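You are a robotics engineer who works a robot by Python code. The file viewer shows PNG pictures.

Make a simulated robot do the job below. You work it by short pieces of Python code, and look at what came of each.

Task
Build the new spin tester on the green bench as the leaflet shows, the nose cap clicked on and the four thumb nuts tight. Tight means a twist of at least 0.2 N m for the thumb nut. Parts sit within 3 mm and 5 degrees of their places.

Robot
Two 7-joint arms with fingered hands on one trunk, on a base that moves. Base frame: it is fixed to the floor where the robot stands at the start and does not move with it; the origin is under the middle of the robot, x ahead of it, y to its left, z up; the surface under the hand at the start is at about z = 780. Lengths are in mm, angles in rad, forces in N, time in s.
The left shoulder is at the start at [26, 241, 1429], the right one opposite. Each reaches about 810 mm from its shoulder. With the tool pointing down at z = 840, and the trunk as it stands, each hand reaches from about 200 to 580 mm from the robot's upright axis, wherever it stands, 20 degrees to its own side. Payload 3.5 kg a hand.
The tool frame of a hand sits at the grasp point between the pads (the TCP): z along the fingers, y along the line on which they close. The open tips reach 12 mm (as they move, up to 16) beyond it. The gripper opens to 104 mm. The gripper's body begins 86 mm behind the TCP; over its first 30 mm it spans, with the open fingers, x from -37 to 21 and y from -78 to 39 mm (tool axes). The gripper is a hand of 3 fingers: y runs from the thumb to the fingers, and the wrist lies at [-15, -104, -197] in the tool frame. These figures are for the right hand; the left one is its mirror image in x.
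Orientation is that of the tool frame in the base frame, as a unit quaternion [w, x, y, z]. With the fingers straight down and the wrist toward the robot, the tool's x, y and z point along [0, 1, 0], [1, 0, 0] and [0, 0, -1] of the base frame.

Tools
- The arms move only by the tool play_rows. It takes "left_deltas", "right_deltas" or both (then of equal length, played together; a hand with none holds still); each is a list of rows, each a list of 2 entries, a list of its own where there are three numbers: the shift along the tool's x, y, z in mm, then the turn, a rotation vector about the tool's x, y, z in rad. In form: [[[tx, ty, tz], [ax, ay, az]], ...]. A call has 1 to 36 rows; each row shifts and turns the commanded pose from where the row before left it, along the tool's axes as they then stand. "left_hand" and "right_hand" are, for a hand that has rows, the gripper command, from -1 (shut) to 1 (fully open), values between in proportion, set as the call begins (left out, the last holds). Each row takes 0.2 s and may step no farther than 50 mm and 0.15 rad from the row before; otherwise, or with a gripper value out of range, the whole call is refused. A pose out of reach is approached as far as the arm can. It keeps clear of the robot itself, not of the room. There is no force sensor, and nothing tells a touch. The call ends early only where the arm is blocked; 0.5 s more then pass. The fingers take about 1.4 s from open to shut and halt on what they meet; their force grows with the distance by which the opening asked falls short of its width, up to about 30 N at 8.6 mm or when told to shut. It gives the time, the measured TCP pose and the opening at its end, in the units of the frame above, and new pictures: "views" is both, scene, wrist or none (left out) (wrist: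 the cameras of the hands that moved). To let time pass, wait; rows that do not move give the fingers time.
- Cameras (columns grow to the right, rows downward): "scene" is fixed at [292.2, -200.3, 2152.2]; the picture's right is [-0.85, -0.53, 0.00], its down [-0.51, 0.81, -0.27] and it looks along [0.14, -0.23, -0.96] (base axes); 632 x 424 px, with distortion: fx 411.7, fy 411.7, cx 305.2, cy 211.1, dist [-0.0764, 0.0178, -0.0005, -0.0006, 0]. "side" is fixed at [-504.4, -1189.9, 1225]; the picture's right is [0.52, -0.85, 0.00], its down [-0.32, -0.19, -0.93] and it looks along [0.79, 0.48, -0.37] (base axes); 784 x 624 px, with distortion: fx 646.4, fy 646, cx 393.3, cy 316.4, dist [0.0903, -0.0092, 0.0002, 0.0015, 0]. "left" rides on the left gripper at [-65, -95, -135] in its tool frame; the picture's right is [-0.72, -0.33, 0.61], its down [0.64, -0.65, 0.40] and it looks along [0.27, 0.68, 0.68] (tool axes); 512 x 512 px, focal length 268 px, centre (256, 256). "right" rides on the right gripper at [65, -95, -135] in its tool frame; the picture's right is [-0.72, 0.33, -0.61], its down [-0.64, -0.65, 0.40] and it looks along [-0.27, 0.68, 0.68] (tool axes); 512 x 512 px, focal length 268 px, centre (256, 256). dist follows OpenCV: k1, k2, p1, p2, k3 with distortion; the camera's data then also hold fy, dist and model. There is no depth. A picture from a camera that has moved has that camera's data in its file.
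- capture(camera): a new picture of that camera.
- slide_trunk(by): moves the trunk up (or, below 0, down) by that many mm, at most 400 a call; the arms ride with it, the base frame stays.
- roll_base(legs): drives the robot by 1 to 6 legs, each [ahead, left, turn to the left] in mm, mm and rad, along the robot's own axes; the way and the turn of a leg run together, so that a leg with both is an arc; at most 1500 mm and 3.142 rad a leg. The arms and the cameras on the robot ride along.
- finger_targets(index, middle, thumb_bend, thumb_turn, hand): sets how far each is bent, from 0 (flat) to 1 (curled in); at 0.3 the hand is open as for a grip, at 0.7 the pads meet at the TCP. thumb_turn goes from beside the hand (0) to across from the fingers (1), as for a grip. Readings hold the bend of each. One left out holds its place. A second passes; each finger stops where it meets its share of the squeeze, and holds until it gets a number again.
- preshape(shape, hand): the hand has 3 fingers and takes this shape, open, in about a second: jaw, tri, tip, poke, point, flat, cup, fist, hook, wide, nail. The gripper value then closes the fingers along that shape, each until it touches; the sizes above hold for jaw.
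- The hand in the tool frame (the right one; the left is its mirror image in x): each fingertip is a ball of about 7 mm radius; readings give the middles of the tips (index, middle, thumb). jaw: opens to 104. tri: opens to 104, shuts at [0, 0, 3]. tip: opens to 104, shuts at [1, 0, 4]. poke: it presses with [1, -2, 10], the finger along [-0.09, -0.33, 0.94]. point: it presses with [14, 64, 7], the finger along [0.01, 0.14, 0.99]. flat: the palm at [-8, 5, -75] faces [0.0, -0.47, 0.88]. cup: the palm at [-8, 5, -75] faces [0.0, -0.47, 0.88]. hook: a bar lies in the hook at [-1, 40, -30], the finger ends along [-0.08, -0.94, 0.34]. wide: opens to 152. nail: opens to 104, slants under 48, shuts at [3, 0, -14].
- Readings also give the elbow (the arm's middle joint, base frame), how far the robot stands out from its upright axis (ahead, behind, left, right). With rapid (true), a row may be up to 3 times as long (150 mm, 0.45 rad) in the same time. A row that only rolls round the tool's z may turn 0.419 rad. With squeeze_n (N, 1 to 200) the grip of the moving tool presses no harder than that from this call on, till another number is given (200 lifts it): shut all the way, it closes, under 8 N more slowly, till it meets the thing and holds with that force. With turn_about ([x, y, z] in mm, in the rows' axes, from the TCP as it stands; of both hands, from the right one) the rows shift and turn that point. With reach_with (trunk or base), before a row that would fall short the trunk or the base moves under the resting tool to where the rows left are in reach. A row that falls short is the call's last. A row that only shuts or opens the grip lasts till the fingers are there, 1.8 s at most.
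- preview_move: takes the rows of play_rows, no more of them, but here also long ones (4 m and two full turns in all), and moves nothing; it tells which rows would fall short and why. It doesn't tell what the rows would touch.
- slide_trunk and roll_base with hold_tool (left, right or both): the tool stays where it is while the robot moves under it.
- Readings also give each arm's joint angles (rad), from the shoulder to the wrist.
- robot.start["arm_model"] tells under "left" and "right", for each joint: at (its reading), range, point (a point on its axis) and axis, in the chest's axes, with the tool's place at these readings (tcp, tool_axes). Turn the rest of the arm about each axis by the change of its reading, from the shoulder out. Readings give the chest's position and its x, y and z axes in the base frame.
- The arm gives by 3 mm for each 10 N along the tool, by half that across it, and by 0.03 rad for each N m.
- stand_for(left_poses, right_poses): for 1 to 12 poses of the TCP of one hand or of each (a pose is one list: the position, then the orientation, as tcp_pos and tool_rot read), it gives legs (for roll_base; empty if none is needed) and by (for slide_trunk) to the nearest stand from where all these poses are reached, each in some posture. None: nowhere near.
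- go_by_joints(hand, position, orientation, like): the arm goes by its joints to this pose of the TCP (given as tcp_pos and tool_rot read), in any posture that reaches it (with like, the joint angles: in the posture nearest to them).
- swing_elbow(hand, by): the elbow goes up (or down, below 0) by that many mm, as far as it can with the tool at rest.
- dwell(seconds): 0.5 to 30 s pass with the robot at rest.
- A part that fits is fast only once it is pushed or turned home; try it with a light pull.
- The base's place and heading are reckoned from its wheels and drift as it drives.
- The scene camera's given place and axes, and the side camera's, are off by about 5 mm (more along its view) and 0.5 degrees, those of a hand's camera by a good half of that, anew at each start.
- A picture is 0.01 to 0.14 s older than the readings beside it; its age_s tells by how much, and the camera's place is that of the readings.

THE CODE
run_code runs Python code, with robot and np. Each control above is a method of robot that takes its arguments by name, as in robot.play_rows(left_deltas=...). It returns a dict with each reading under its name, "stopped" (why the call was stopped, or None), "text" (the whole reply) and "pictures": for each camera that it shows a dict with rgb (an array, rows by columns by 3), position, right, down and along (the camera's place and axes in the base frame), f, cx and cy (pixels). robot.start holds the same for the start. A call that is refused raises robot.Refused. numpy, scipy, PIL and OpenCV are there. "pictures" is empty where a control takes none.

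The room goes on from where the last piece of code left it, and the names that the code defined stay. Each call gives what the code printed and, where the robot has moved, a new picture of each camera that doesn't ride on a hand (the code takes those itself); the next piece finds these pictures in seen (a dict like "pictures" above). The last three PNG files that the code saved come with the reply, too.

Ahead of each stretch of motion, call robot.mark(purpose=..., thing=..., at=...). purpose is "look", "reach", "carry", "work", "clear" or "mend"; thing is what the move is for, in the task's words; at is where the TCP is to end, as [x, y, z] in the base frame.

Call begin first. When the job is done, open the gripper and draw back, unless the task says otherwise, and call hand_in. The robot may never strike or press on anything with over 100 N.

Request:
begin()

```text
The code runs in /workdir/runs/start0.
clock: 0.0
left_tcp_pos: [345.3, -29.2, 1091.5]
left_tool_rot: [0.001, 0.707, 0.707, -0.001]
left_width: 103.4
left_shape: jaw
left_bend: [0.3, 0.3, 0.3, 0.97]
left_fingertips: [[-6.4, 58.4, 3.7], [12.2, 59.5, 3.3], [-0.6, -58.6, 1.9]]
left_joint angles: [0.269, -0.084, -0.941, 2.005, -0.374, -1.812, 0.798]
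left_elbow: [116.7, 191.4, 1144.2]
right_tcp_pos: [171.3, -673.5, 1024.9]
right_tool_rot: [0.0, 0.707, 0.707, 0.0]
right_width: 103.4
right_shape: jaw
right_bend: [0.3, 0.3, 0.3, 0.97]
right_fingertips: [[6.0, 57.1, 2.6], [-11.8, 58.7, 4.5], [-0.1, -59.2, 1.7]]
right_joint angles: [-0.628, 0.719, 1.004, 1.307, 1.454, -1.155, -1.03]
right_elbow: [-87.9, -456.5, 1252.2]
trunk travel left (down, up): [-524.0, 230.0]
robot x, y, heading: [-1.2, 3.4, -0.002]
stands out: [422.0, 240.0, 300.0, 738.0]
chest position: [6.0, -0.3, 1430.4]
chest axes: [[0.9999, 0.0, -0.0169], [0.0, 1.0, 0.0], [0.0169, 0.0, 0.9999]]
at 0 s; pictures: scene, side
```

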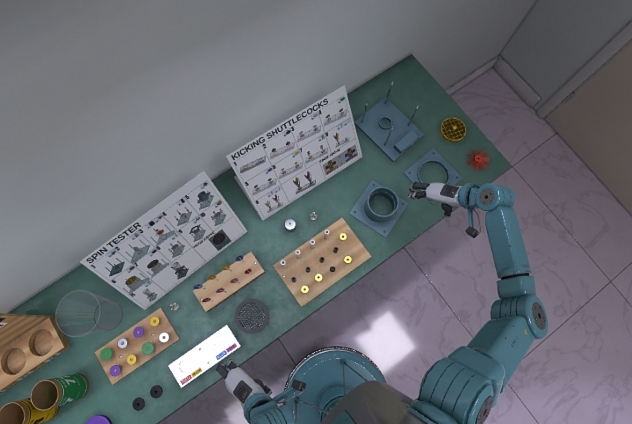

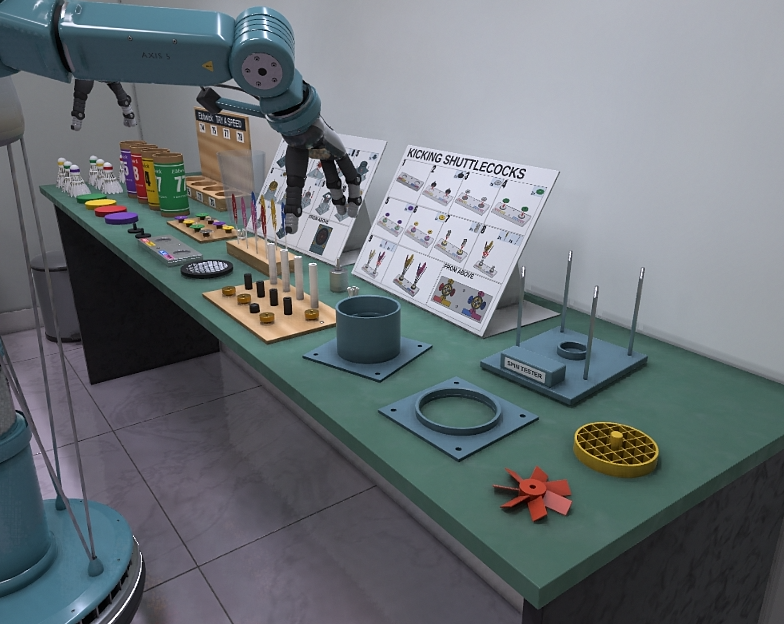

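```python
import numpy as np, cv2
from PIL import Image
print(robot.start.keys())
for k,v in robot.start['pictures'].items():
    print(k,{a:(b if a!='rgb' else b.shape) for a,b in v.items()})
print(robot.start['arm_model'])
def save(rgb,name,box=None,s=1):
    im=Image.fromarray(rgb)
    if box: im=im.crop(box)
    if s!=1: im=im.resize((int(im.width*s),int(im.height*s)),Image.LANCZOS)
    im.save(name)
L=robot.capture(camera='left'); R=robot.capture(camera='right')
print(L.keys())
save(L['pictures']['left']['rgb'],'l.png',s=2)
save(R['pictures']['right']['rgb'],'r.png',s=2)
save(robot.start['pictures']['scene']['rgb'],'s.png',box=(70,160,260,320),s=6)
```

```text
dict_keys(['stopped', 'text', 'clock', 'left_tcp_pos', 'left_tool_rot', 'left_width', 'left_shape', 'left_bend', 'left_fingertips', 'left_joint angles', 'left_elbow', 'right_tcp_pos', 'right_tool_rot', 'right_width', 'right_shape', 'right_bend', 'right_fingertips', 'right_joint angles', 'right_elbow', 'trunk travel left (down, up)', 'robot x, y, heading', 'stands out', 'chest position', 'chest axes', 'pictures', 'arm_model'])
scene {'position': array([ 292.2, -200.3, 2152.2]), 'right': array([-0.8466, -0.5322,  0.    ]), 'down': array([-0.5121,  0.8147, -0.272 ]), 'along': array([ 0.1448, -0.2303, -0.9623]), 'f': 411.7, 'cx': 305.2, 'cy': 211.1, 'fy': 411.7, 'dist': array([-0.0764,  0.0178, -0.0005, -0.0006,  0.    ]), 'model': 'radial', 'age_s': 0.088, 'rgb': (424, 632, 3)}
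right {'position': array([  75.7, -609.3, 1160.4]), 'right': array([ 0.3278, -0.7183,  0.6136]), 'down': array([-0.6517, -0.6422, -0.4037]), 'along': array([ 0.684 , -0.2676, -0.6786]), 'f': 267.8, 'cx': 256.0, 'cy': 256.0, 'age_s': 0.031, 'rgb': (512, 512, 3)}
left {'position': array([ 250.8,  -93.3, 1225.7]), 'right': array([-0.327 , -0.7194, -0.6128]), 'down': array([-0.6516,  0.6414, -0.4052]), 'along': array([ 0.6845,  0.2668, -0.6784]), 'f': 267.8, 'cx': 256.0, 'cy': 256.0, 'age_s': 0.036, 'rgb': (512, 512, 3)}
side {'position': array([ -504.4, -1189.9,  1225. ]), 'right': array([ 0.5191, -0.8547,  0.    ]), 'down': array([-0.3187, -0.1936, -0.9279]), 'along': array([ 0.7931,  0.4817, -0.3729]), 'f': 646.4, 'cx': 393.3, 'cy': 316.4, 'fy': 646.0, 'dist': array([ 0.0903, -0.0092,  0.0002,  0.0015,  0.    ]), 'model': 'radial', 'age_s': 0.047, 'rgb': (624, 784, 3)}
{'left': {'at': [0.26965, -0.08378, -0.94003, 2.00503, -0.3742, -1.812, 0.79744], 'range': [[-1.15192, 2.96706], [-0.40143, 2.56563], [-2.56563, 2.56563], [0.03491, 2.51327], [-2.86234, 2.86234], [-2.00713, 2.00713], [-3.00197, 3.00197]], 'point': [[20.0, 173.5, 0.0], [20.0, 240.5, 0.0], [44.0, 232.9, -86.9], [115.9, 192.1, -283.3], [164.0, 118.3, -251.7], [237.4, -13.2, -137.0], [271.2, -13.2, -180.4]], 'axis': [[0.0, -1.0, 0.0], [0.9639, 0.0, 0.2663], [-0.2654, 0.0837, 0.9605], [-0.7915, -0.5877, -0.1675], [-0.3877, 0.6948, -0.6057], [-0.564, -0.6986, -0.4403], [-0.6153, 0.0, 0.7883]], 'slides': [False, False, False, False, False, False, False], 'tcp': [345.2, -28.3, -332.5], 'tool_axes': [[-0.0001, 1.0, 0.0], [0.9999, 0.0001, 0.017], [0.017, 0.0, -0.9999]]}, 'right': {'at': [-0.62779, 0.71908, 1.00356, 1.30708, 1.45438, -1.15454, -1.03027], 'range': [[-1.15192, 2.96706], [-0.40143, 2.56563], [-2.56563, 2.56563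], [0.03491, 2.51327], [-2.86234, 2.86234], [-2.00713, 2.00713], [-3.00197, 3.00197]], 'point': [[20.0, -173.5, 0.0], [20.0, -240.5, 0.0], [-20.0, -300.1, -55.1], [-91.4, -457.4, -179.8], [-54.2, -540.8, -200.3], [63.2, -689.3, -205.9], [97.0, -689.3, -249.2]], 'axis': [[0.0, -1.0, 0.0], [-0.8093, 0.0, 0.5874], [-0.4419, -0.6588, -0.6089], [-0.4746, -0.4043, 0.7818], [0.6197, -0.7843, -0.0294], [-0.6759, -0.5143, -0.5278], [0.6153, 0.0002, -0.7883]], 'slides': [False, False, False, False, False, False, False], 'tcp': [170.9, -674.1, -401.3], 'tool_axes': [[0.0, 1.0, 0.0003], [0.9999, 0.0, 0.017], [0.017, 0.0003, -0.9999]]}}
dict_keys(['stopped', 'text', 'taken', 'pictures'])
at 0 s; pictures: l.png, r.png, s.png
```

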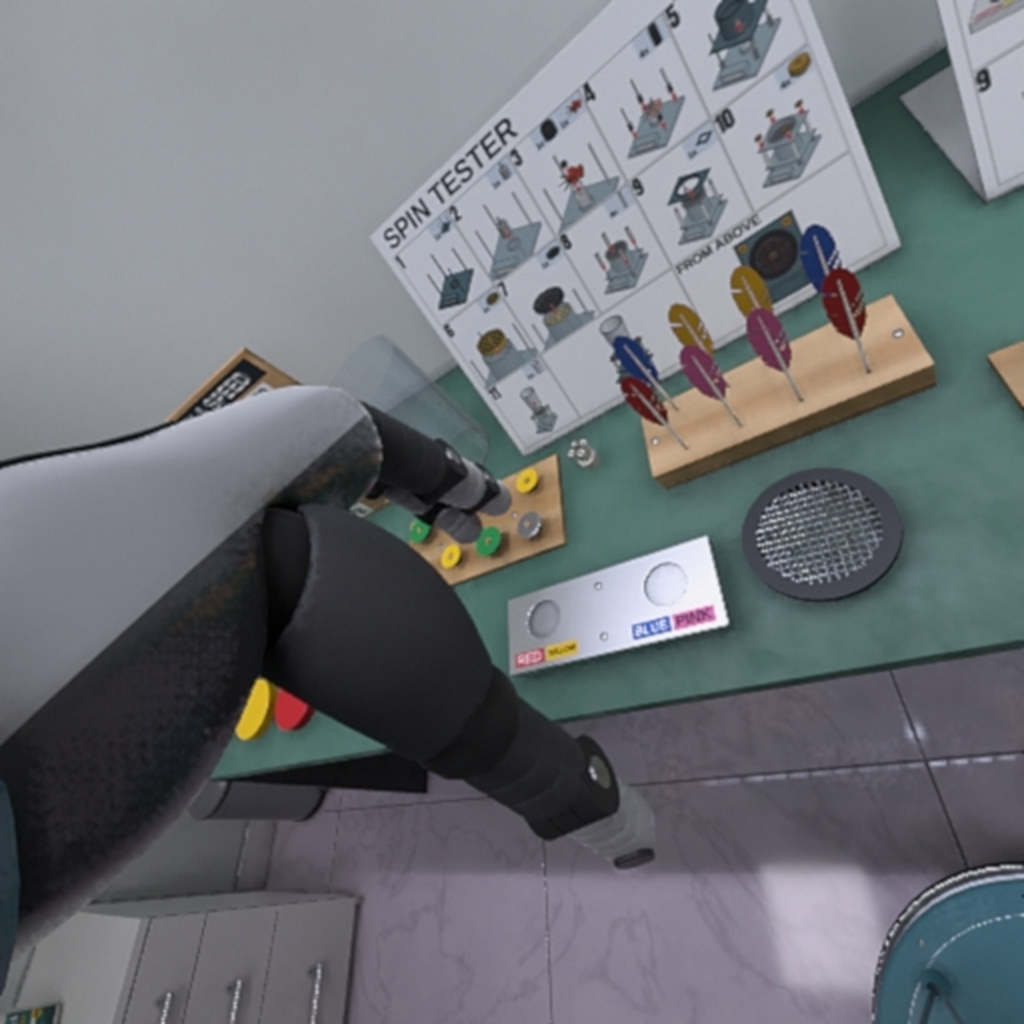

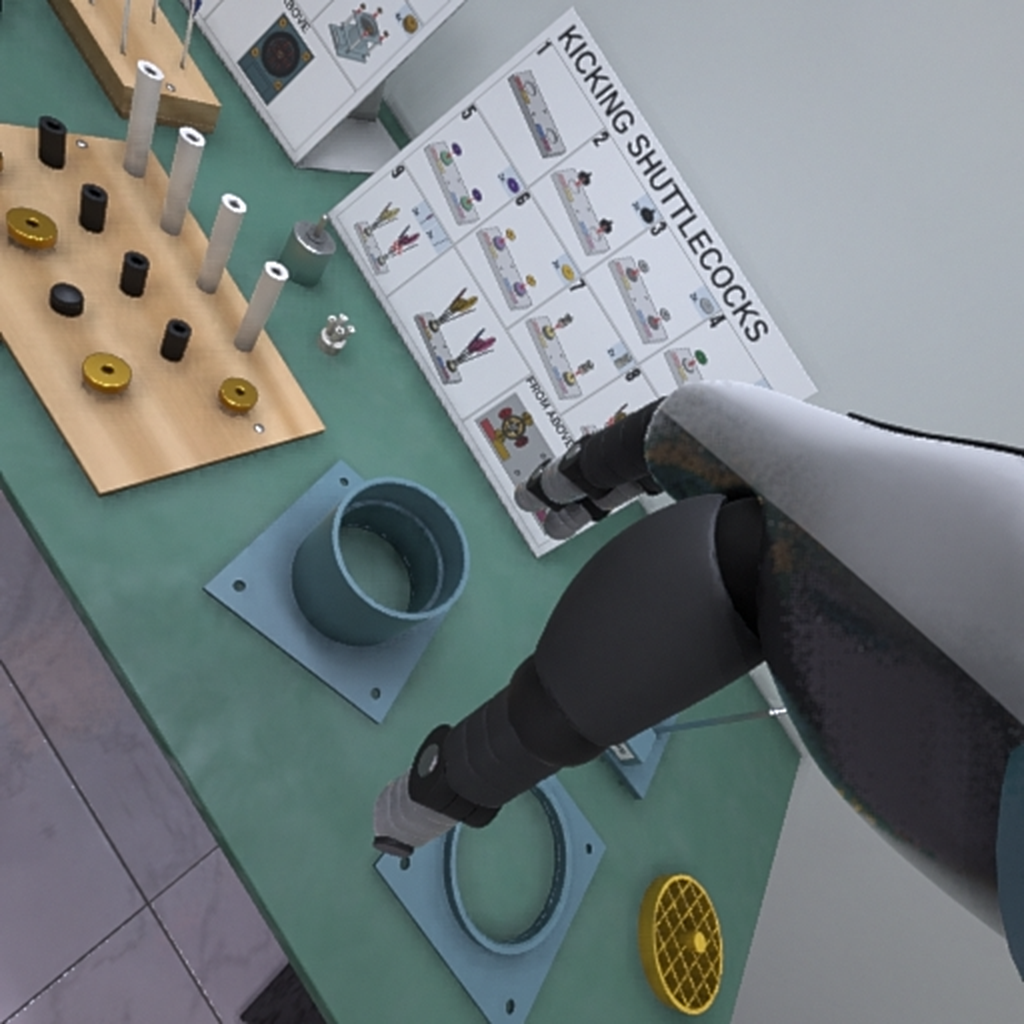

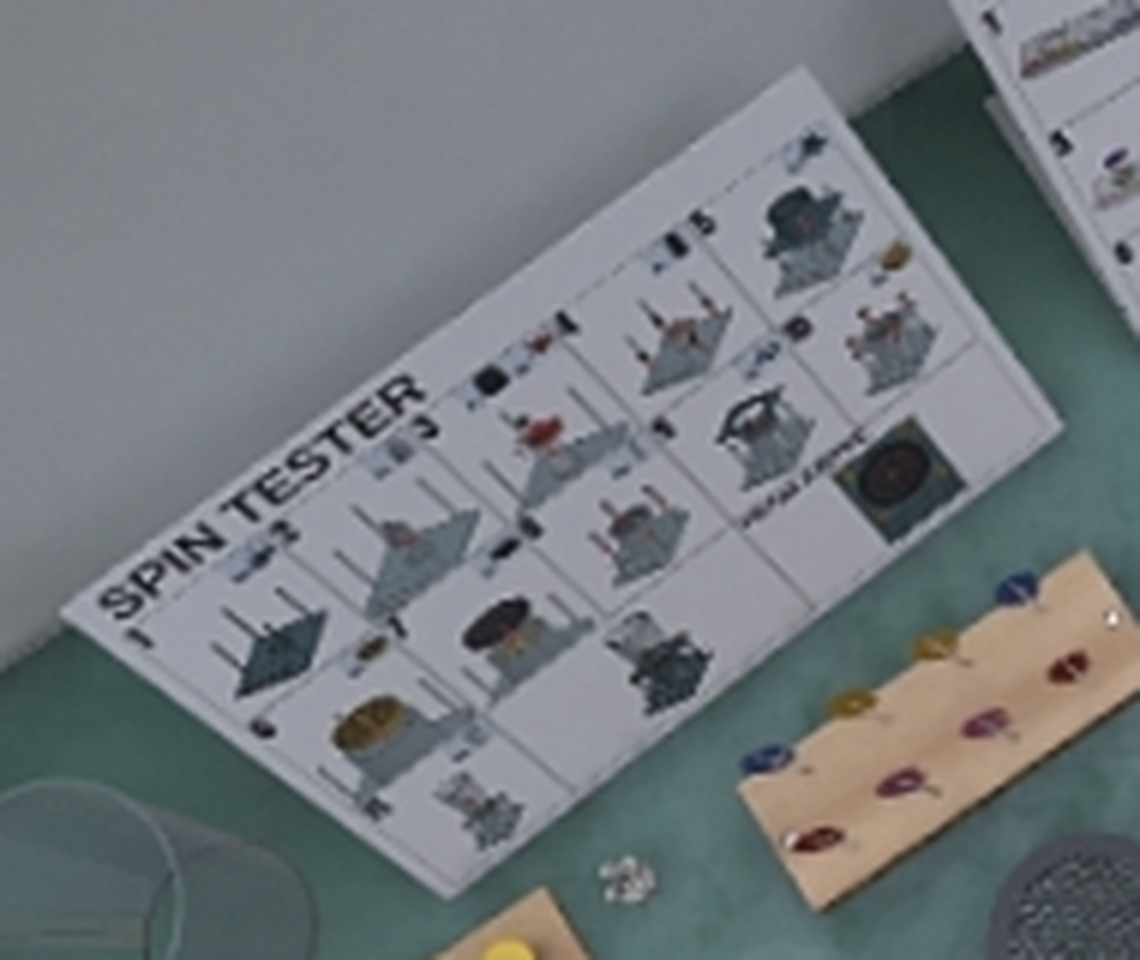

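```python
def cap(cam,n=1):
    acc=None
    for i in range(n):
        p=robot.capture(camera=cam)['pictures'][cam]
        acc=p['rgb'].astype(float) if acc is None else acc+p['rgb']
    p=dict(p); p['rgb']=np.clip(acc/n+.5,0,255).astype(np.uint8)
    return p
import time
t=time.time()
P0={c:cap(c,8) for c in ['left','right','scene','side']}
print(time.time()-t)
src=np.float32([[371,237],[700,-82],[901,245],[523,455]])/2
# unknown top right; just use a looser warp
def warp(rgb,src,W,H):
    M=cv2.getPerspectiveTransform(np.float32(src),np.float32([[0,0],[W,0],[W,H],[0,H]]))
    return cv2.warpPerspective(rgb,M,(W,H),flags=cv2.INTER_CUBIC)
src=np.float32([[371,237],[753,-112],[901,245],[523,455]])/2
save(warp(P0['left']['rgb'],src,1500,1000),'a.png')
save(P0['side']['rgb'],'b.png',box=(170,130,480,400),s=4)
save(P0['side']['rgb'],'c.png',box=(360,230,700,540),s=4)
```

```text
18.655867099761963
at 0 s; pictures: a.png, b.png, c.png
```

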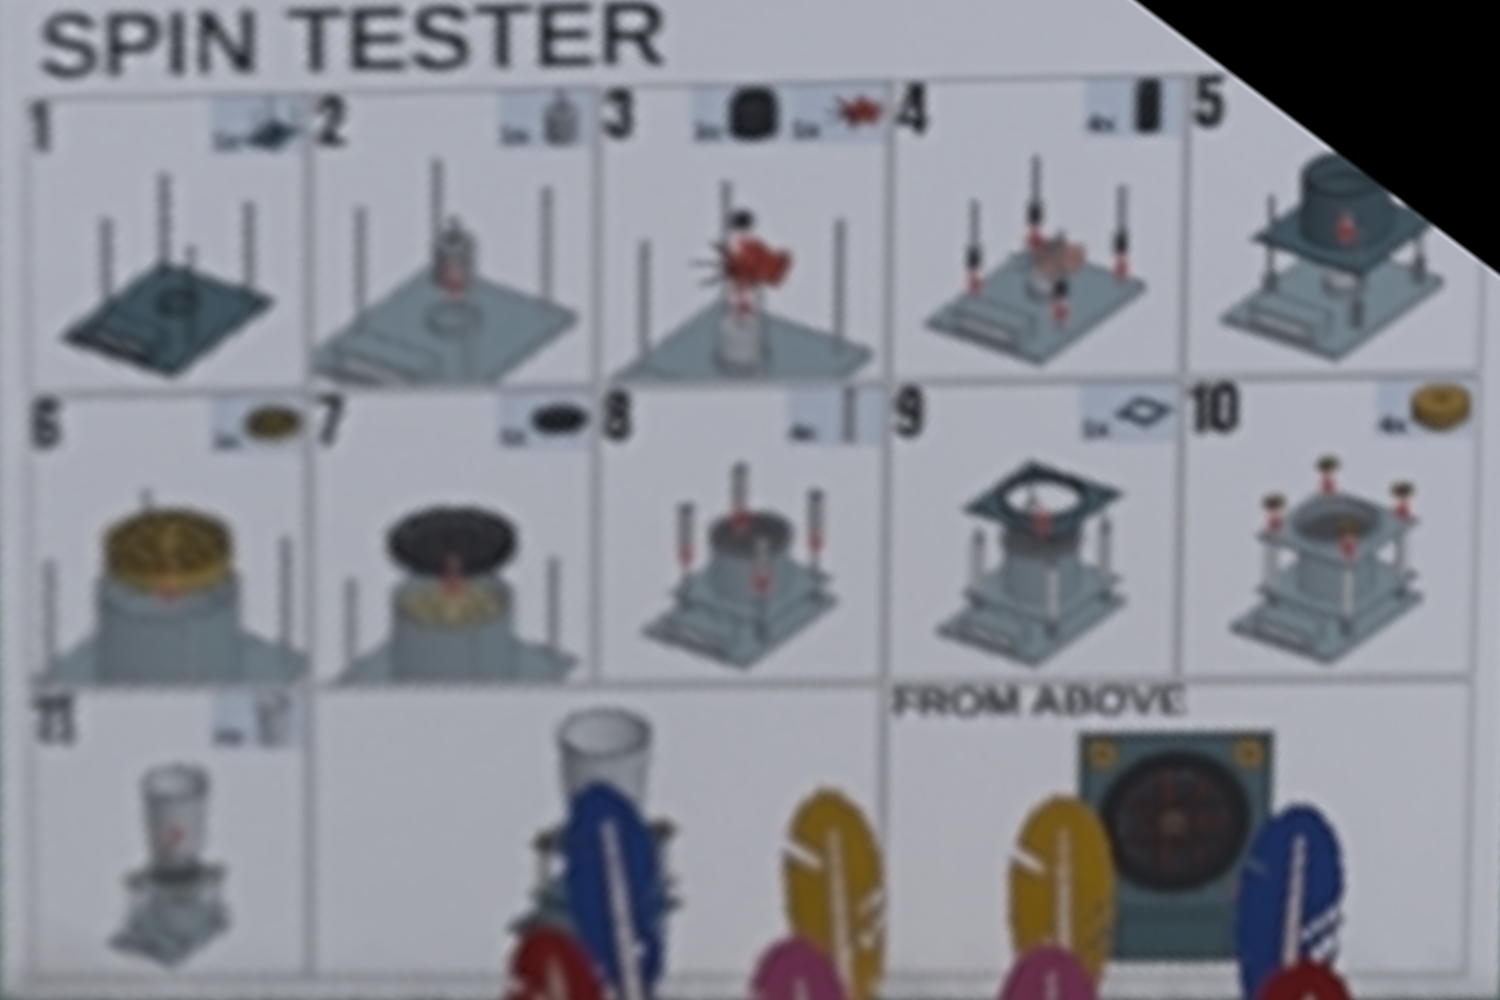

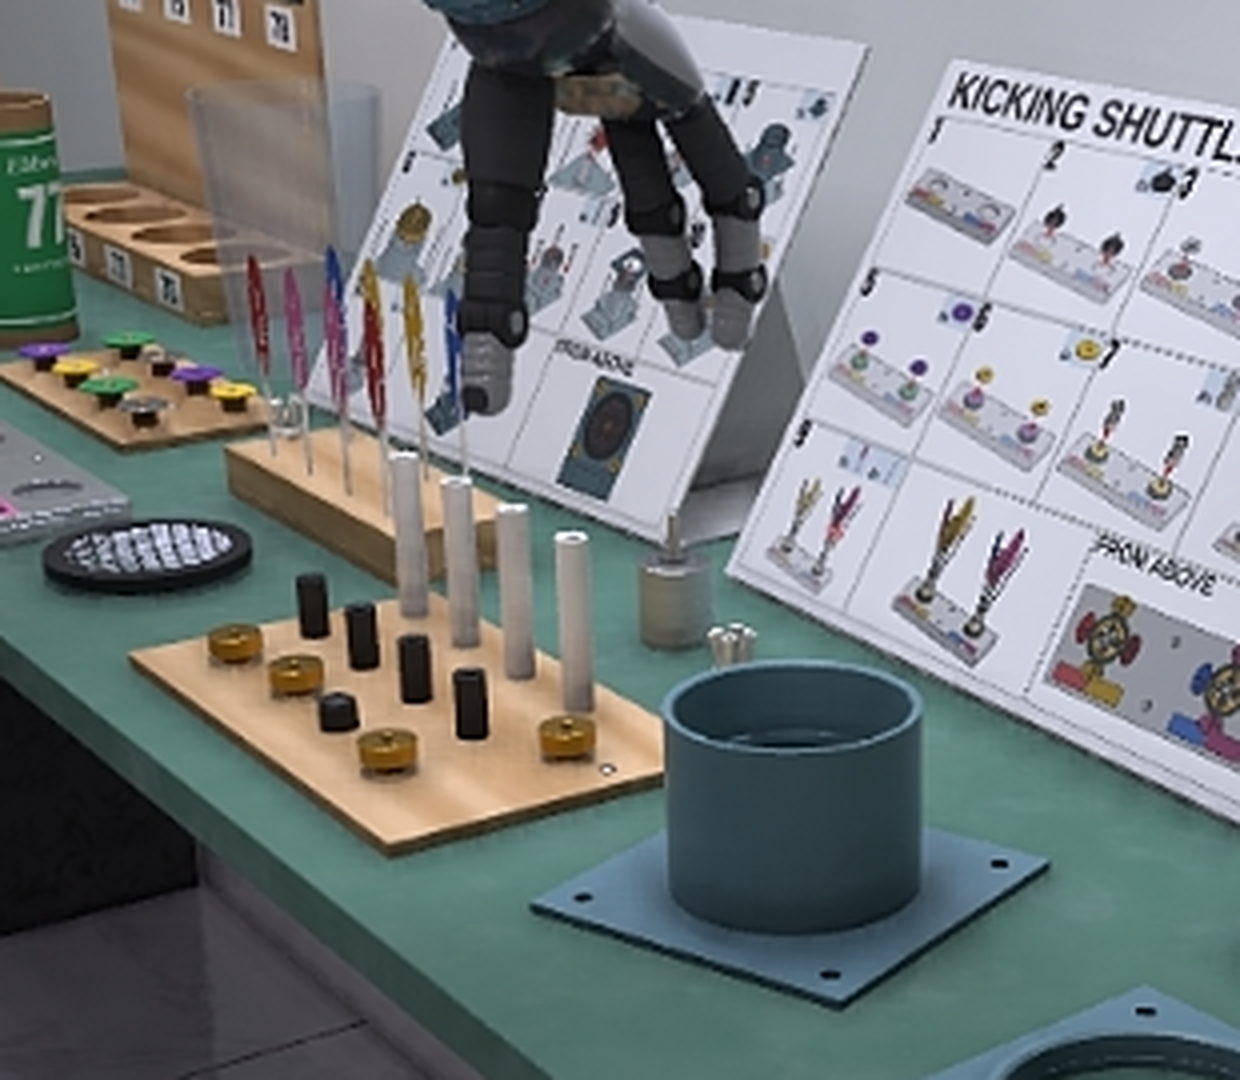

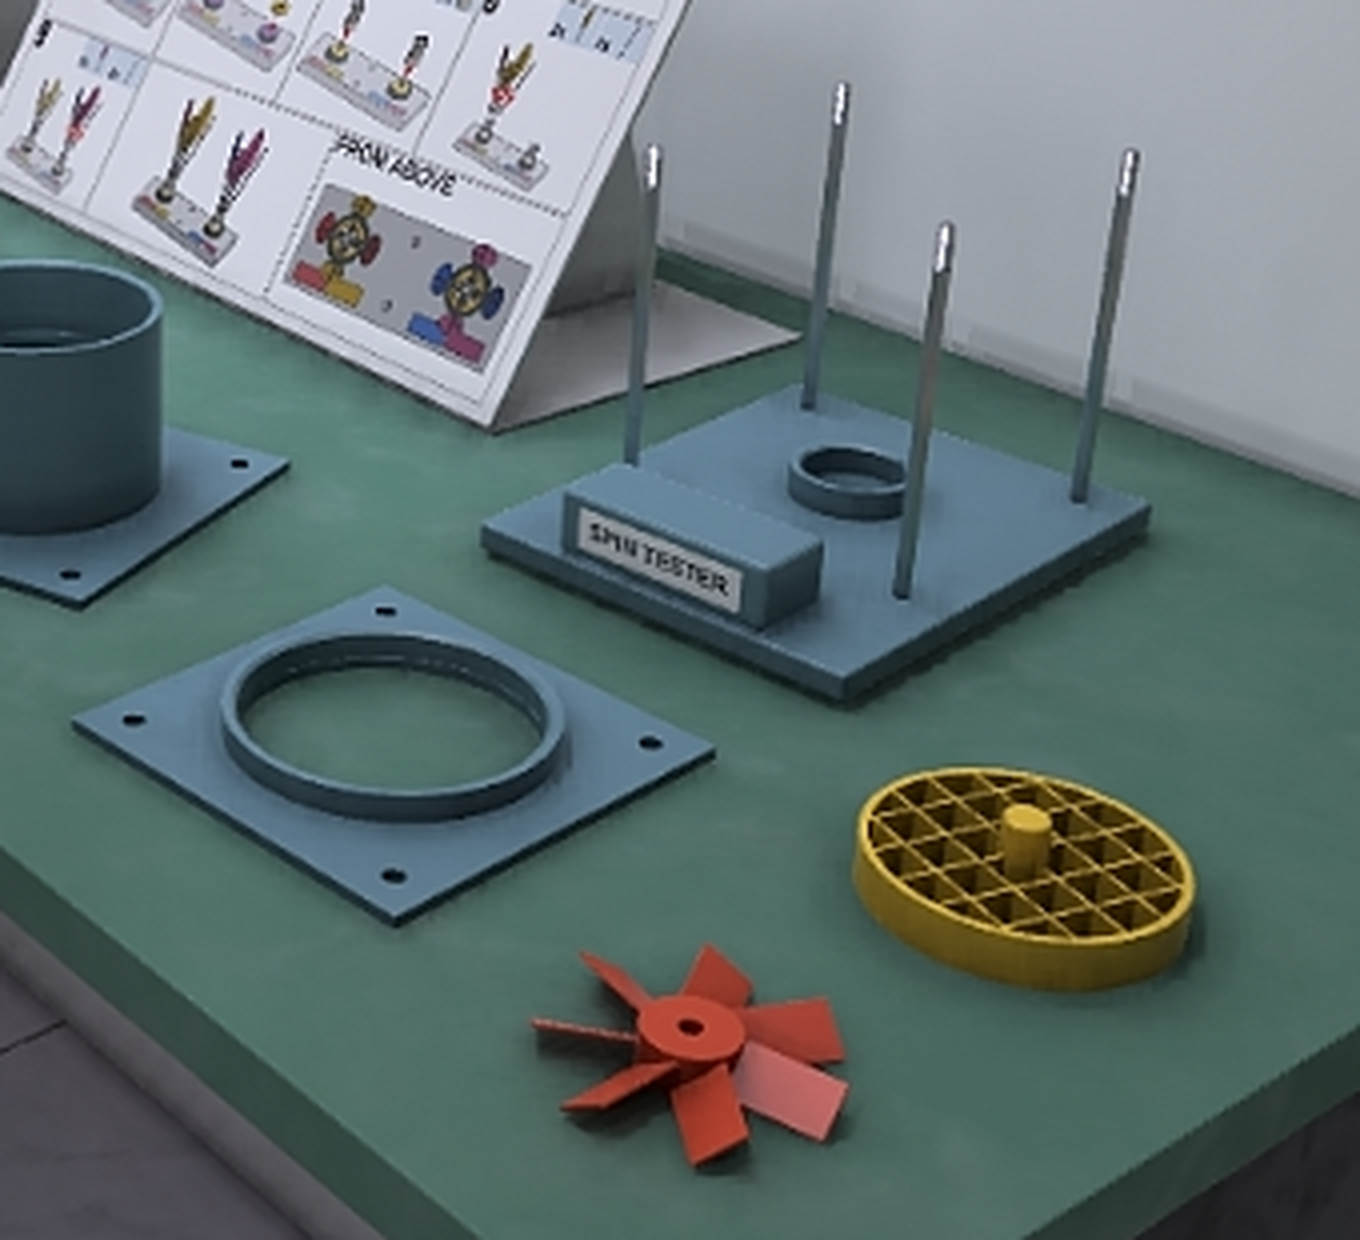

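```python
from scipy.spatial.transform import Rotation as Rot
from scipy.optimize import least_squares
np.set_printoptions(precision=2,suppress=True,linewidth=160)
def camR(p):
    R=np.array([p['right'],p['down'],p['along']],float)
    u,s,vt=np.linalg.svd(R); return u@vt
def Kof(p): return np.array([[p['f'],0,p['cx']],[0,p.get('fy',p['f']),p['cy']],[0,0,1.]])
def proj(p,X):
    X=np.atleast_2d(np.array(X,float)); c=(X-p['position'])@camR(p).T
    x=c[:,0]/c[:,2]; y=c[:,1]/c[:,2]
    d=p.get('dist')
    if d is not None:
        r2=x*x+y*y; k=1+d[0]*r2+d[1]*r2*r2+d[4]*r2**3
        x,y=x*k+2*d[2]*x*y+d[3]*(r2+2*x*x), y*k+d[2]*(r2+2*y*y)+2*d[3]*x*y
    return np.stack([p['f']*x+p['cx'],p.get('fy',p['f'])*y+p['cy']],1)
def ray(p,uv):
    uv=np.array(uv,float).reshape(-1,1,2)
    d=p.get('dist')
    n=cv2.undistortPoints(uv,Kof(p),np.array(d,float) if d is not None else None).reshape(-1,2)
    v=np.c_[n,np.ones(len(n))]@camR(p)
    return v/np.linalg.norm(v,axis=1,keepdims=True)
def onz(p,uv,z):
    v=ray(p,uv); t=(z-p['position'][2])/v[:,2]
    return np.squeeze(p['position']+v*t[:,None])
def tri(obs):
    A=np.zeros((3,3));b=np.zeros(3)
    for p,uv in obs:
        v=ray(p,uv)[0]; M=np.eye(3)-np.outer(v,v); A+=M;b+=M@p['position']
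    X=np.linalg.solve(A,b)
    return X,[np.round(proj(p,X)[0]-uv,1).tolist() for p,uv in obs]
def ortho(p,x0,x1,y0,y1,z,s=2):
    # picture: up = +x, left = +y
    xs=x1-(np.arange(int((x1-x0)*s))+.5)/s; ys=y1-(np.arange(int((y1-y0)*s))+.5)/s
    XX,YY=np.meshgrid(xs,ys,indexing='ij')
    uv=proj(p,np.stack([XX.ravel(),YY.ravel(),np.full(XX.size,z)],1)).astype(np.float32)
    im=cv2.remap(p['rgb'],uv[:,0].reshape(XX.shape),uv[:,1].reshape(XX.shape),cv2.INTER_CUBIC)
    return im
def grid(im,x0,x1,y0,y1,s,step=50):
    im=im.copy()
    for x in range(int(np.ceil(x0/step)*step),int(x1),step):
        r=int((x1-x)*s); cv2.line(im,(0,r),(8,r),(255,255,0),1); cv2.putText(im,str(x),(10,r+4),0,0.4,(255,255,0),1)
        for y in range(int(np.ceil(y0/step)*step),int(y1),step):
            cv2.circle(im,(int((y1-y)*s),r),1,(255,255,0),-1)
    for y in range(int(np.ceil(y0/step)*step),int(y1),step):
        c=int((y1-y)*s); cv2.line(im,(c,0),(c,8),(255,255,0),1); cv2.putText(im,str(y),(c-15,20),0,0.4,(255,255,0),1)
    return im
a=(100,800,-1050,250)
im=ortho(P0['scene'],*a,780,1.4); save(grid(im,*a,1.4),'a.png')
save(P0['scene']['rgb'],'b.png',box=(330,50,520,250),s=6)
save(P0['scene']['rgb'],'c.png',box=(220,190,400,350),s=7)
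```

```text
at 0 s; pictures: a.png, b.png, c.png
```

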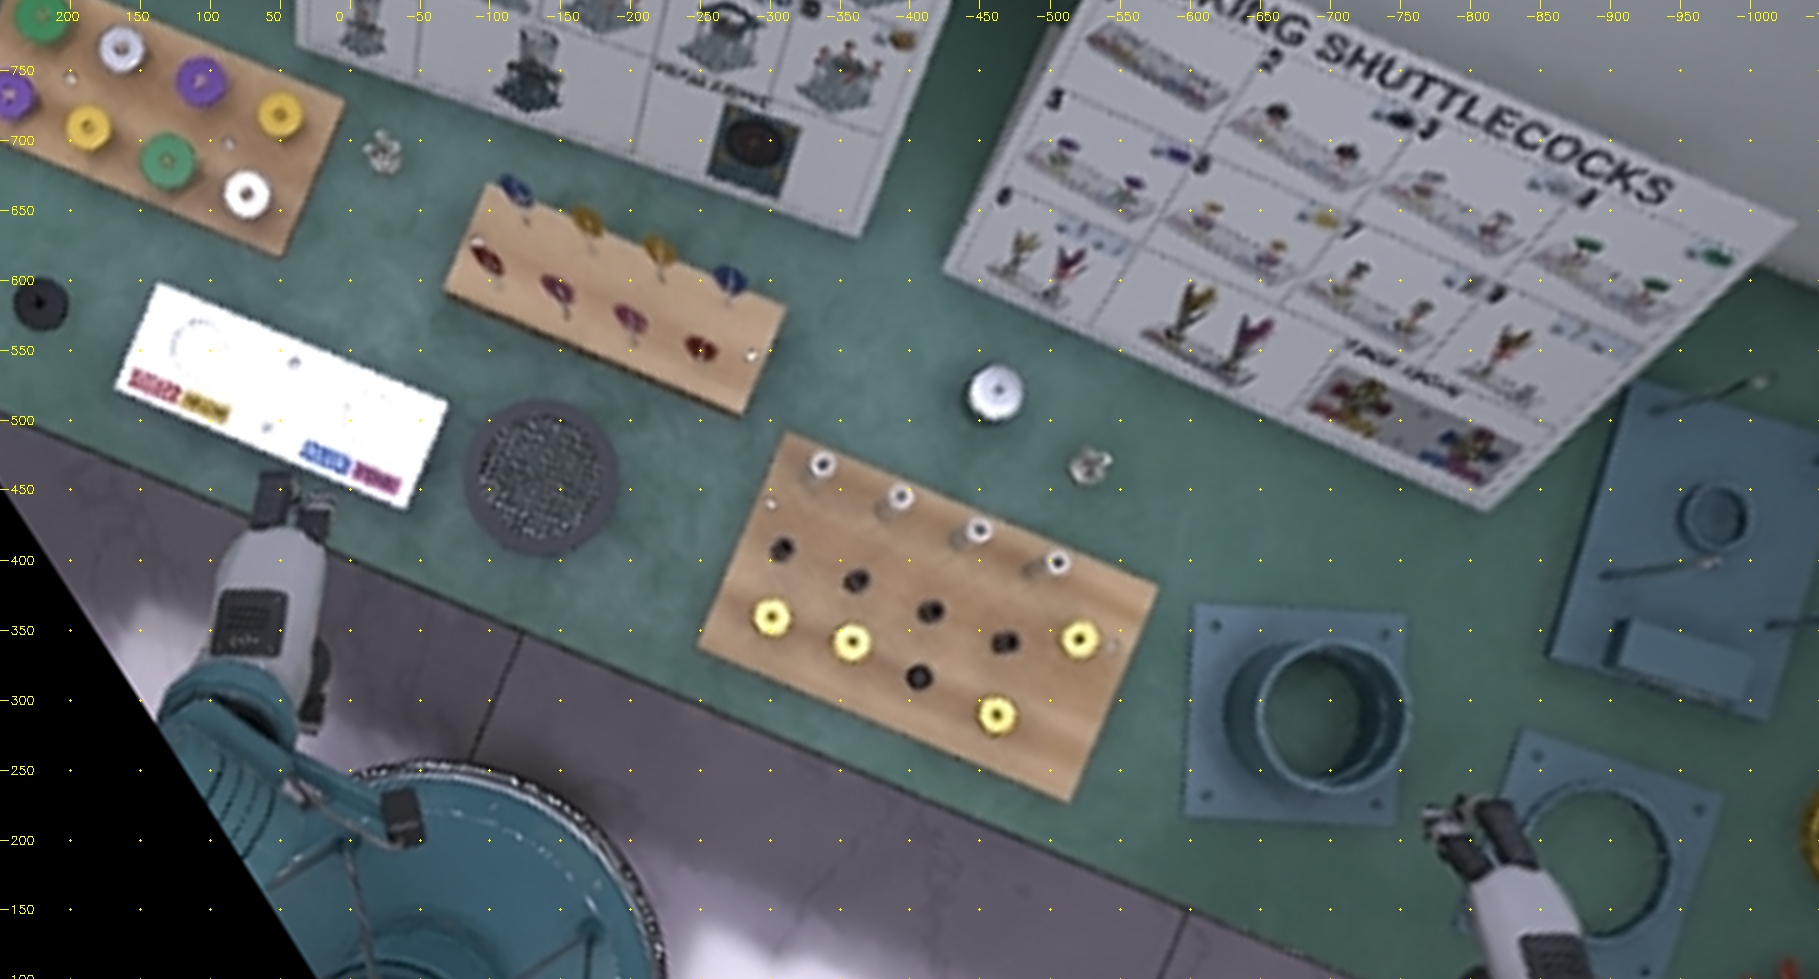

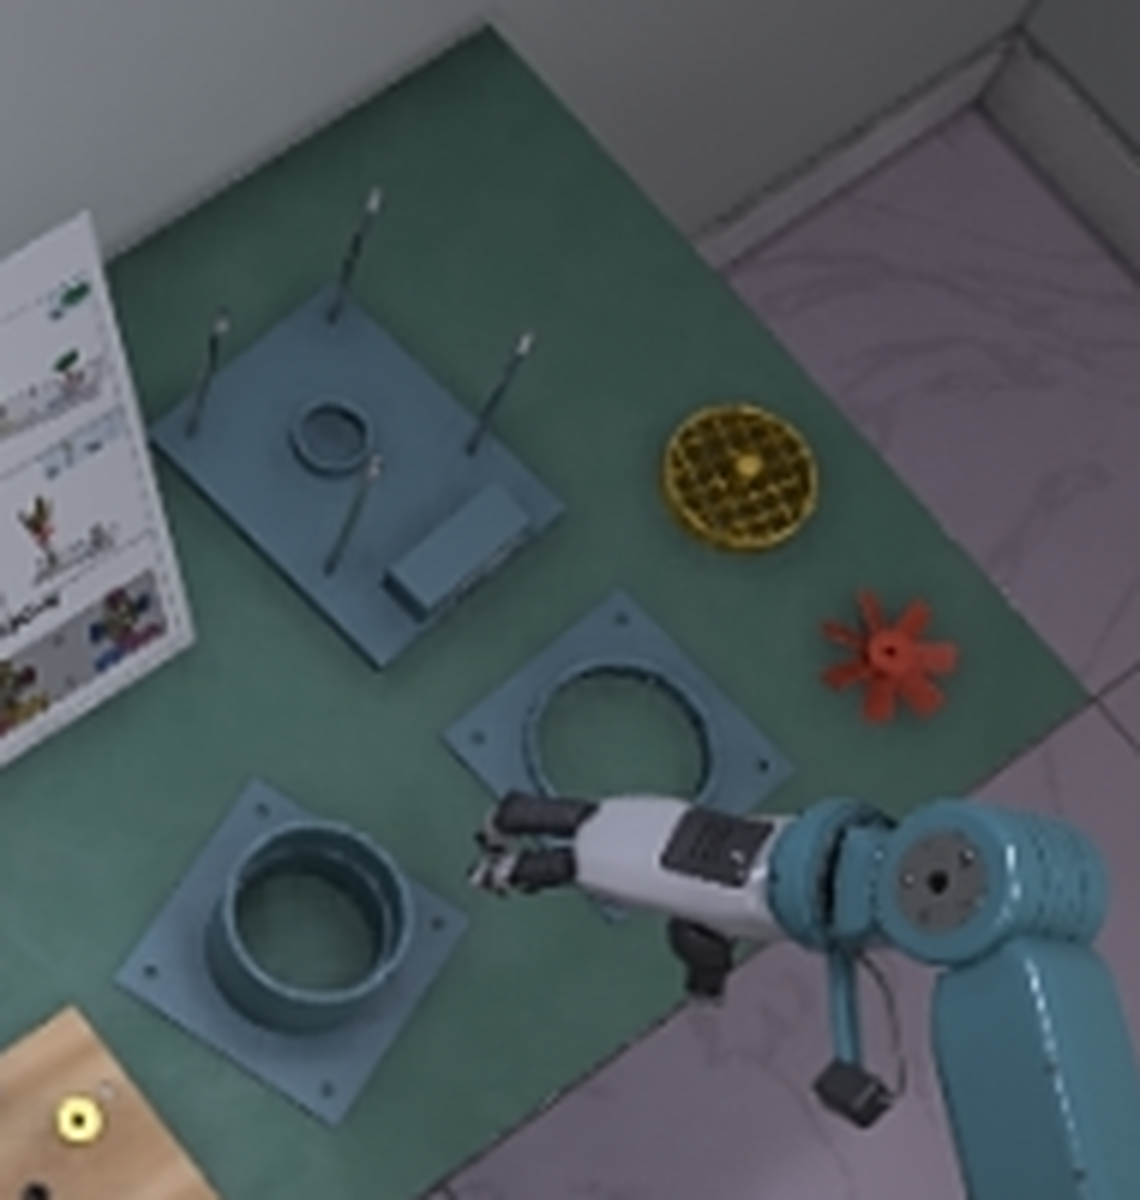

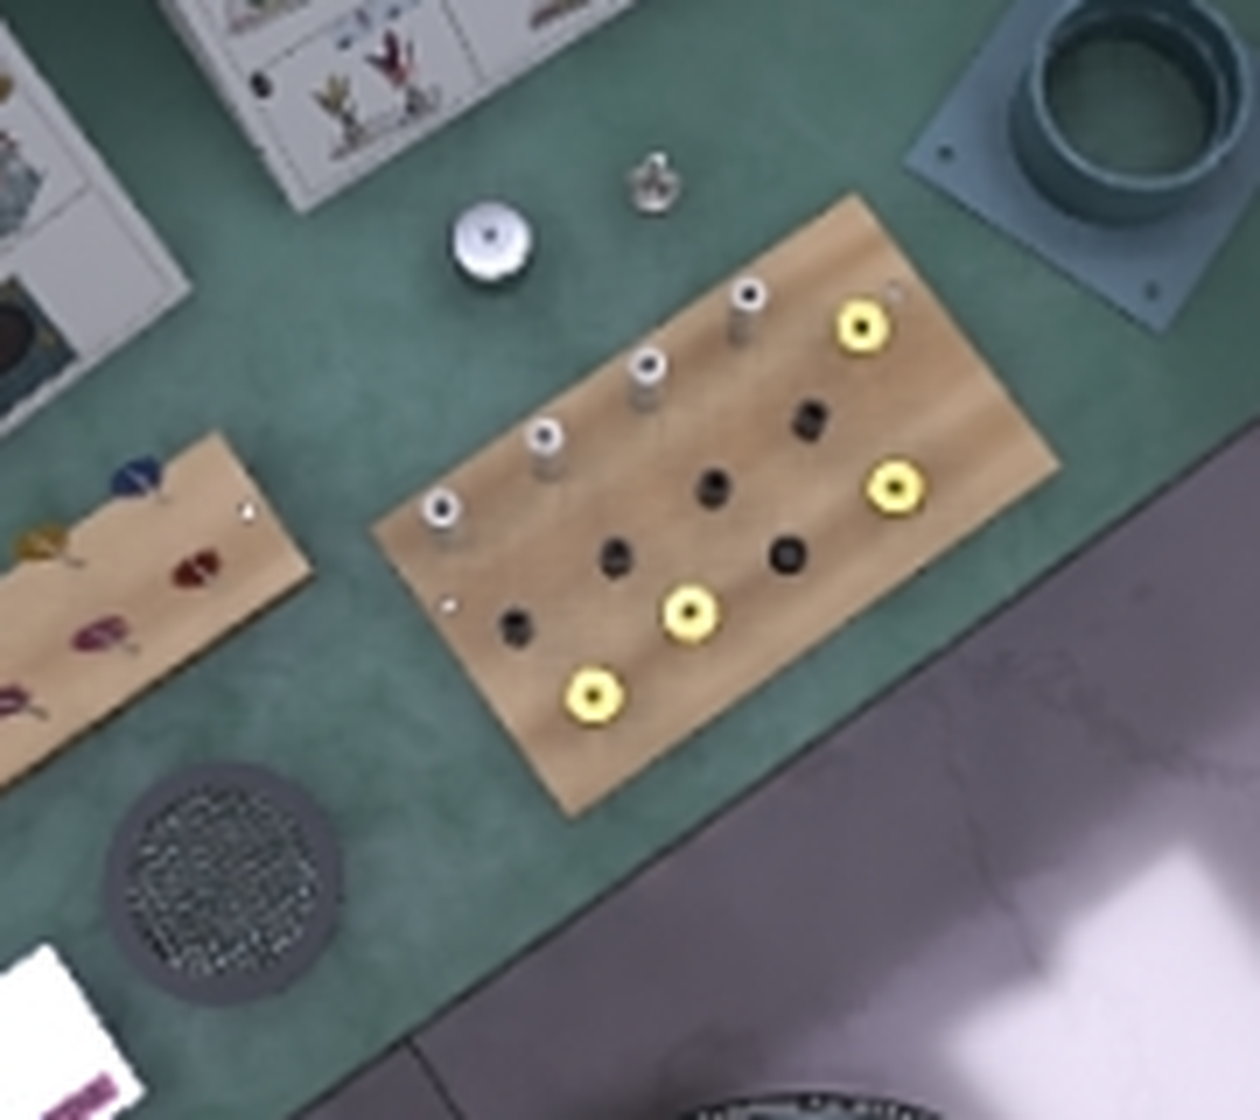

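```python
def cc(box,s,pts):  # crop coords -> pixel coords
    pts=np.array(pts,float); return (pts+.5)/s-.5+np.array(box[:2])
S,D,Rr,Ll=P0['scene'],P0['side'],P0['right'],P0['left']
sb=lambda *p: cc((330,50),6,p); sc=lambda *p: cc((220,190),7,p)
db=lambda *p: cc((170,130),4,p); dc=lambda *p: cc((360,230),4,p); rr=lambda *p: cc((0,0),2,p)
pts={
'rodFL_top':[(S,sb(375,462)),(D,dc(654,147))],
'rodBL_top':[(S,sb(221,322)),(D,dc(842,85))],
'rodBR_top':[(S,sb(376,195)),(D,dc(1131,152))],
'rodFR_top':[(S,sb(527,340)),(D,dc(947,225))],
'rodFL_b':[(S,sb(330,571)),(D,dc(631,466))],
'rodBL_b':[(S,sb(192,432)),(D,dc(808,407))],
'rodBR_b':[(S,sb(332,319)),(D,dc(1079,499))],
'rodFR_b':[(S,sb(471,451)),(D,dc(902,595))],
'ring':[(S,sb(332,434)),(D,dc(852,467))],
'fan':[(S,sb(890,651)),(D,dc(690,1026))],
'knob':[(S,sb(749,464)),(D,dc(1028,817))],
'tp1':[(S,sb(478,737)),(D,dc(385,610))],
'tp2':[(S,sb(621,619)),(D,dc(651,743)),(Rr,rr(589,848))],
'tp3':[(S,sb(762,766)),(D,dc(394,876)),(Rr,rr(510,1006))],
'd1':[(S,sb(150,971)),(D,db(583,897)),(Rr,rr(239,585))],
'd2':[(S,sb(327,1089)),(D,db(830,974)),(Rr,rr(376,693))],
'd3':[(S,sb(436,922)),(D,db(999,863))],
'd4':[(S,sb(262,808)),(Rr,rr(344,482))],
'w1':[(S,sc(442,508)),(D,db(403,456)),(Rr,rr(150,72))],
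'w2':[(S,sc(544,435)),(D,db(457,481)),(Rr,rr(192,137))],
'w3':[(S,sc(648,365)),(D,db(512,508)),(Rr,rr(233,204))],
'w4':[(S,sc(749,294)),(D,db(571,537)),(Rr,rr(276,271))],
'n1':[(S,sc(593,695)),(D,db(236,633))],
'n2':[(S,sc(690,611)),(D,db(296,663)),(Rr,rr(32,222))],
'n3':[(S,sc(895,487)),(D,db(388,738)),(Rr,rr(107,369))],
'n4':[(S,sc(861,326)),(D,db(567,726)),(Rr,rr(239,391))],
'mot':[(S,sc(489,235)),(D,db(673,513)),(Rr,rr(324,219))],
}
th=np.radians(-22.7); NB=np.array([np.cos(th),np.sin(th),0]); LB=np.array([-np.sin(th),np.cos(th),0])
tb=lambda X: np.array([X@NB,X@LB,X[2]])
for k,o in pts.items():
    X,e=tri(o); print(k,X,tb(X),e)
# mirrored bench-edge
for uv in [sb(1090,697),sb(450,1183),sc(410,1035),sb(490,22),sb(110,262)]:
    print(tb(onz(S,uv,780)))
def orthob(p,n0,n1,l0,l1,z,s=2):
    xs=n1-(np.arange(int((n1-n0)*s))+.5)/s; ys=l1-(np.arange(int((l1-l0)*s))+.5)/s
    XX,YY=np.meshgrid(xs,ys,indexing='ij')
    W=XX.ravel()[:,None]*NB+YY.ravel()[:,None]*LB+np.array([0,0,z])
    uv=proj(p,W).astype(np.float32)
    return cv2.remap(p['rgb'],uv[:,0].reshape(XX.shape),uv[:,1].reshape(XX.shape),cv2.INTER_CUBIC)
a=(100,1000,-1150,850)
save(grid(orthob(S,*a,780,0.95),*a,0.95,100),'a.png')
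save(D['rgb'],'b.png',box=(0,0,400,624),s=2)
```

```text
rodFL_top [ 384.44 -880.61  937.58] [ 694.5  -664.04  937.58] [[-0.1, 1.7], [3.4, -1.6]]
rodBL_top [ 499.52 -912.95  936.63] [ 813.14 -649.47  936.63] [[-0.1, 1.1], [2.0, -1.0]]
rodBR_top [  465.02 -1029.61   937.59] [ 826.33 -770.4   937.59] [[-0.3, 1.4], [3.1, -1.6]]
rodFR_top [ 349.68 -994.9   937.16] [ 706.54 -782.89  937.16] [[-0.2, 1.1], [2.6, -1.3]]
rodFL_b [ 383.98 -879.41  806.43] [ 693.61 -663.11  806.43] [[-0.0, 0.8], [1.8, -0.7]]
rodBL_b [ 499.19 -915.8   798.94] [ 813.93 -652.22  798.94] [[-0.1, 1.7], [3.5, -1.5]]
rodBR_b [  465.09 -1030.85   798.71] [ 826.87 -771.52  798.71] [[-0.2, 1.6], [3.6, -1.6]]
rodFR_b [ 349.08 -996.99  798.97] [ 706.78 -785.05  798.97] [[-0.2, 1.6], [3.8, -1.6]]
ring [ 425.43 -955.14  809.36] [ 761.07 -716.97  809.36] [[-0.2, 1.6], [3.5, -1.5]]
fan [   72.14 -1018.92   797.36] [ 459.76 -912.15  797.36] [[-0.0, 1.4], [4.5, -1.6]]
knob [  201.06 -1073.89   812.13] [ 599.91 -913.11  812.13] [[-0.2, 1.5], [4.5, -1.8]]
tp1 [ 257.13 -839.01  789.92] [ 560.99 -674.79  789.92] [[0.1, 1.5], [3.5, -1.3]]
tp2 [ 219.49 -952.73  788.09] [ 570.15 -794.22  788.09] [[-0.1, 1.7], [3.2, -0.6], [1.3, -0.2]]
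tp3 [ 105.13 -914.61  787.98] [ 449.94 -803.19  787.98] [[-0.2, 1.5], [2.9, -0.6], [1.6, 0.4]]
d1 [ 290.66 -598.17  754.66] [ 498.98 -439.66  754.66] [[11.6, 15.9], [22.8, 3.1], [17.7, -25.7]]
d2 [ 236.76 -684.86  760.72] [ 482.71 -540.44  760.72] [[7.8, -16.5], [-14.0, 5.6], [-23.9, -20.3]]
d3 [ 245.24 -745.45  819.02] [ 513.91 -593.06  819.02] [[-0.6, -9.0], [-19.8, 5.9]]
d4 [ 318.97 -653.28  876.54] [ 546.36 -479.58  876.54] [[-0.9, 15.9], [38.9, 3.9]]
w1 [ 452.3  -325.9   873.91] [ 543.03 -126.11  873.91] [[0.5, 1.3], [2.8, 0.1], [-0.9, -1.7]]
w2 [ 431.48 -377.73  874.13] [ 543.83 -181.96  874.13] [[0.4, 1.4], [2.6, -0.0], [-0.4, -1.2]]
w3 [ 408.89 -429.71  874.29] [ 543.04 -238.63  874.29] [[0.4, 1.4], [2.5, -0.0], [-0.1, -1.1]]
w4 [ 387.23 -481.76  874.52] [ 543.15 -295.    874.52] [[0.4, 1.4], [2.7, -0.2], [-0.2, -1.0]]
n1 [ 354.96 -296.8   804.41] [ 442.   -136.83  804.41] [[0.4, 1.3], [2.3, -0.4]]
n2 [ 337.18 -353.54  805.04] [ 447.49 -196.04  805.04] [[0.4, 1.3], [2.7, -0.3], [-0.5, -0.4]]
n3 [ 286.  -454.7  804.9] [ 439.31 -309.11  804.9 ] [[0.4, 1.2], [2.5, -0.2], [-0.0, -0.6]]
n4 [ 339.09 -512.2   804.73] [ 510.49 -341.67  804.73] [[0.4, 1.4], [2.5, -0.4], [0.2, -0.5]]
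mot [ 507.75 -449.49  848.29] [ 641.88 -218.73  848.29] [[0.5, 0.6], [2.0, 0.6], [-0.7, -2.1]]
[  371.41 -1009.44   780.  ]
[ 366.58 -499.03  780.  ]
[369.38  18.27 780.  ]
[  952.8  -1011.79   780.  ]
[ 950.79 -695.63  780.  ]
at 0 s; pictures: a.png, b.png
```

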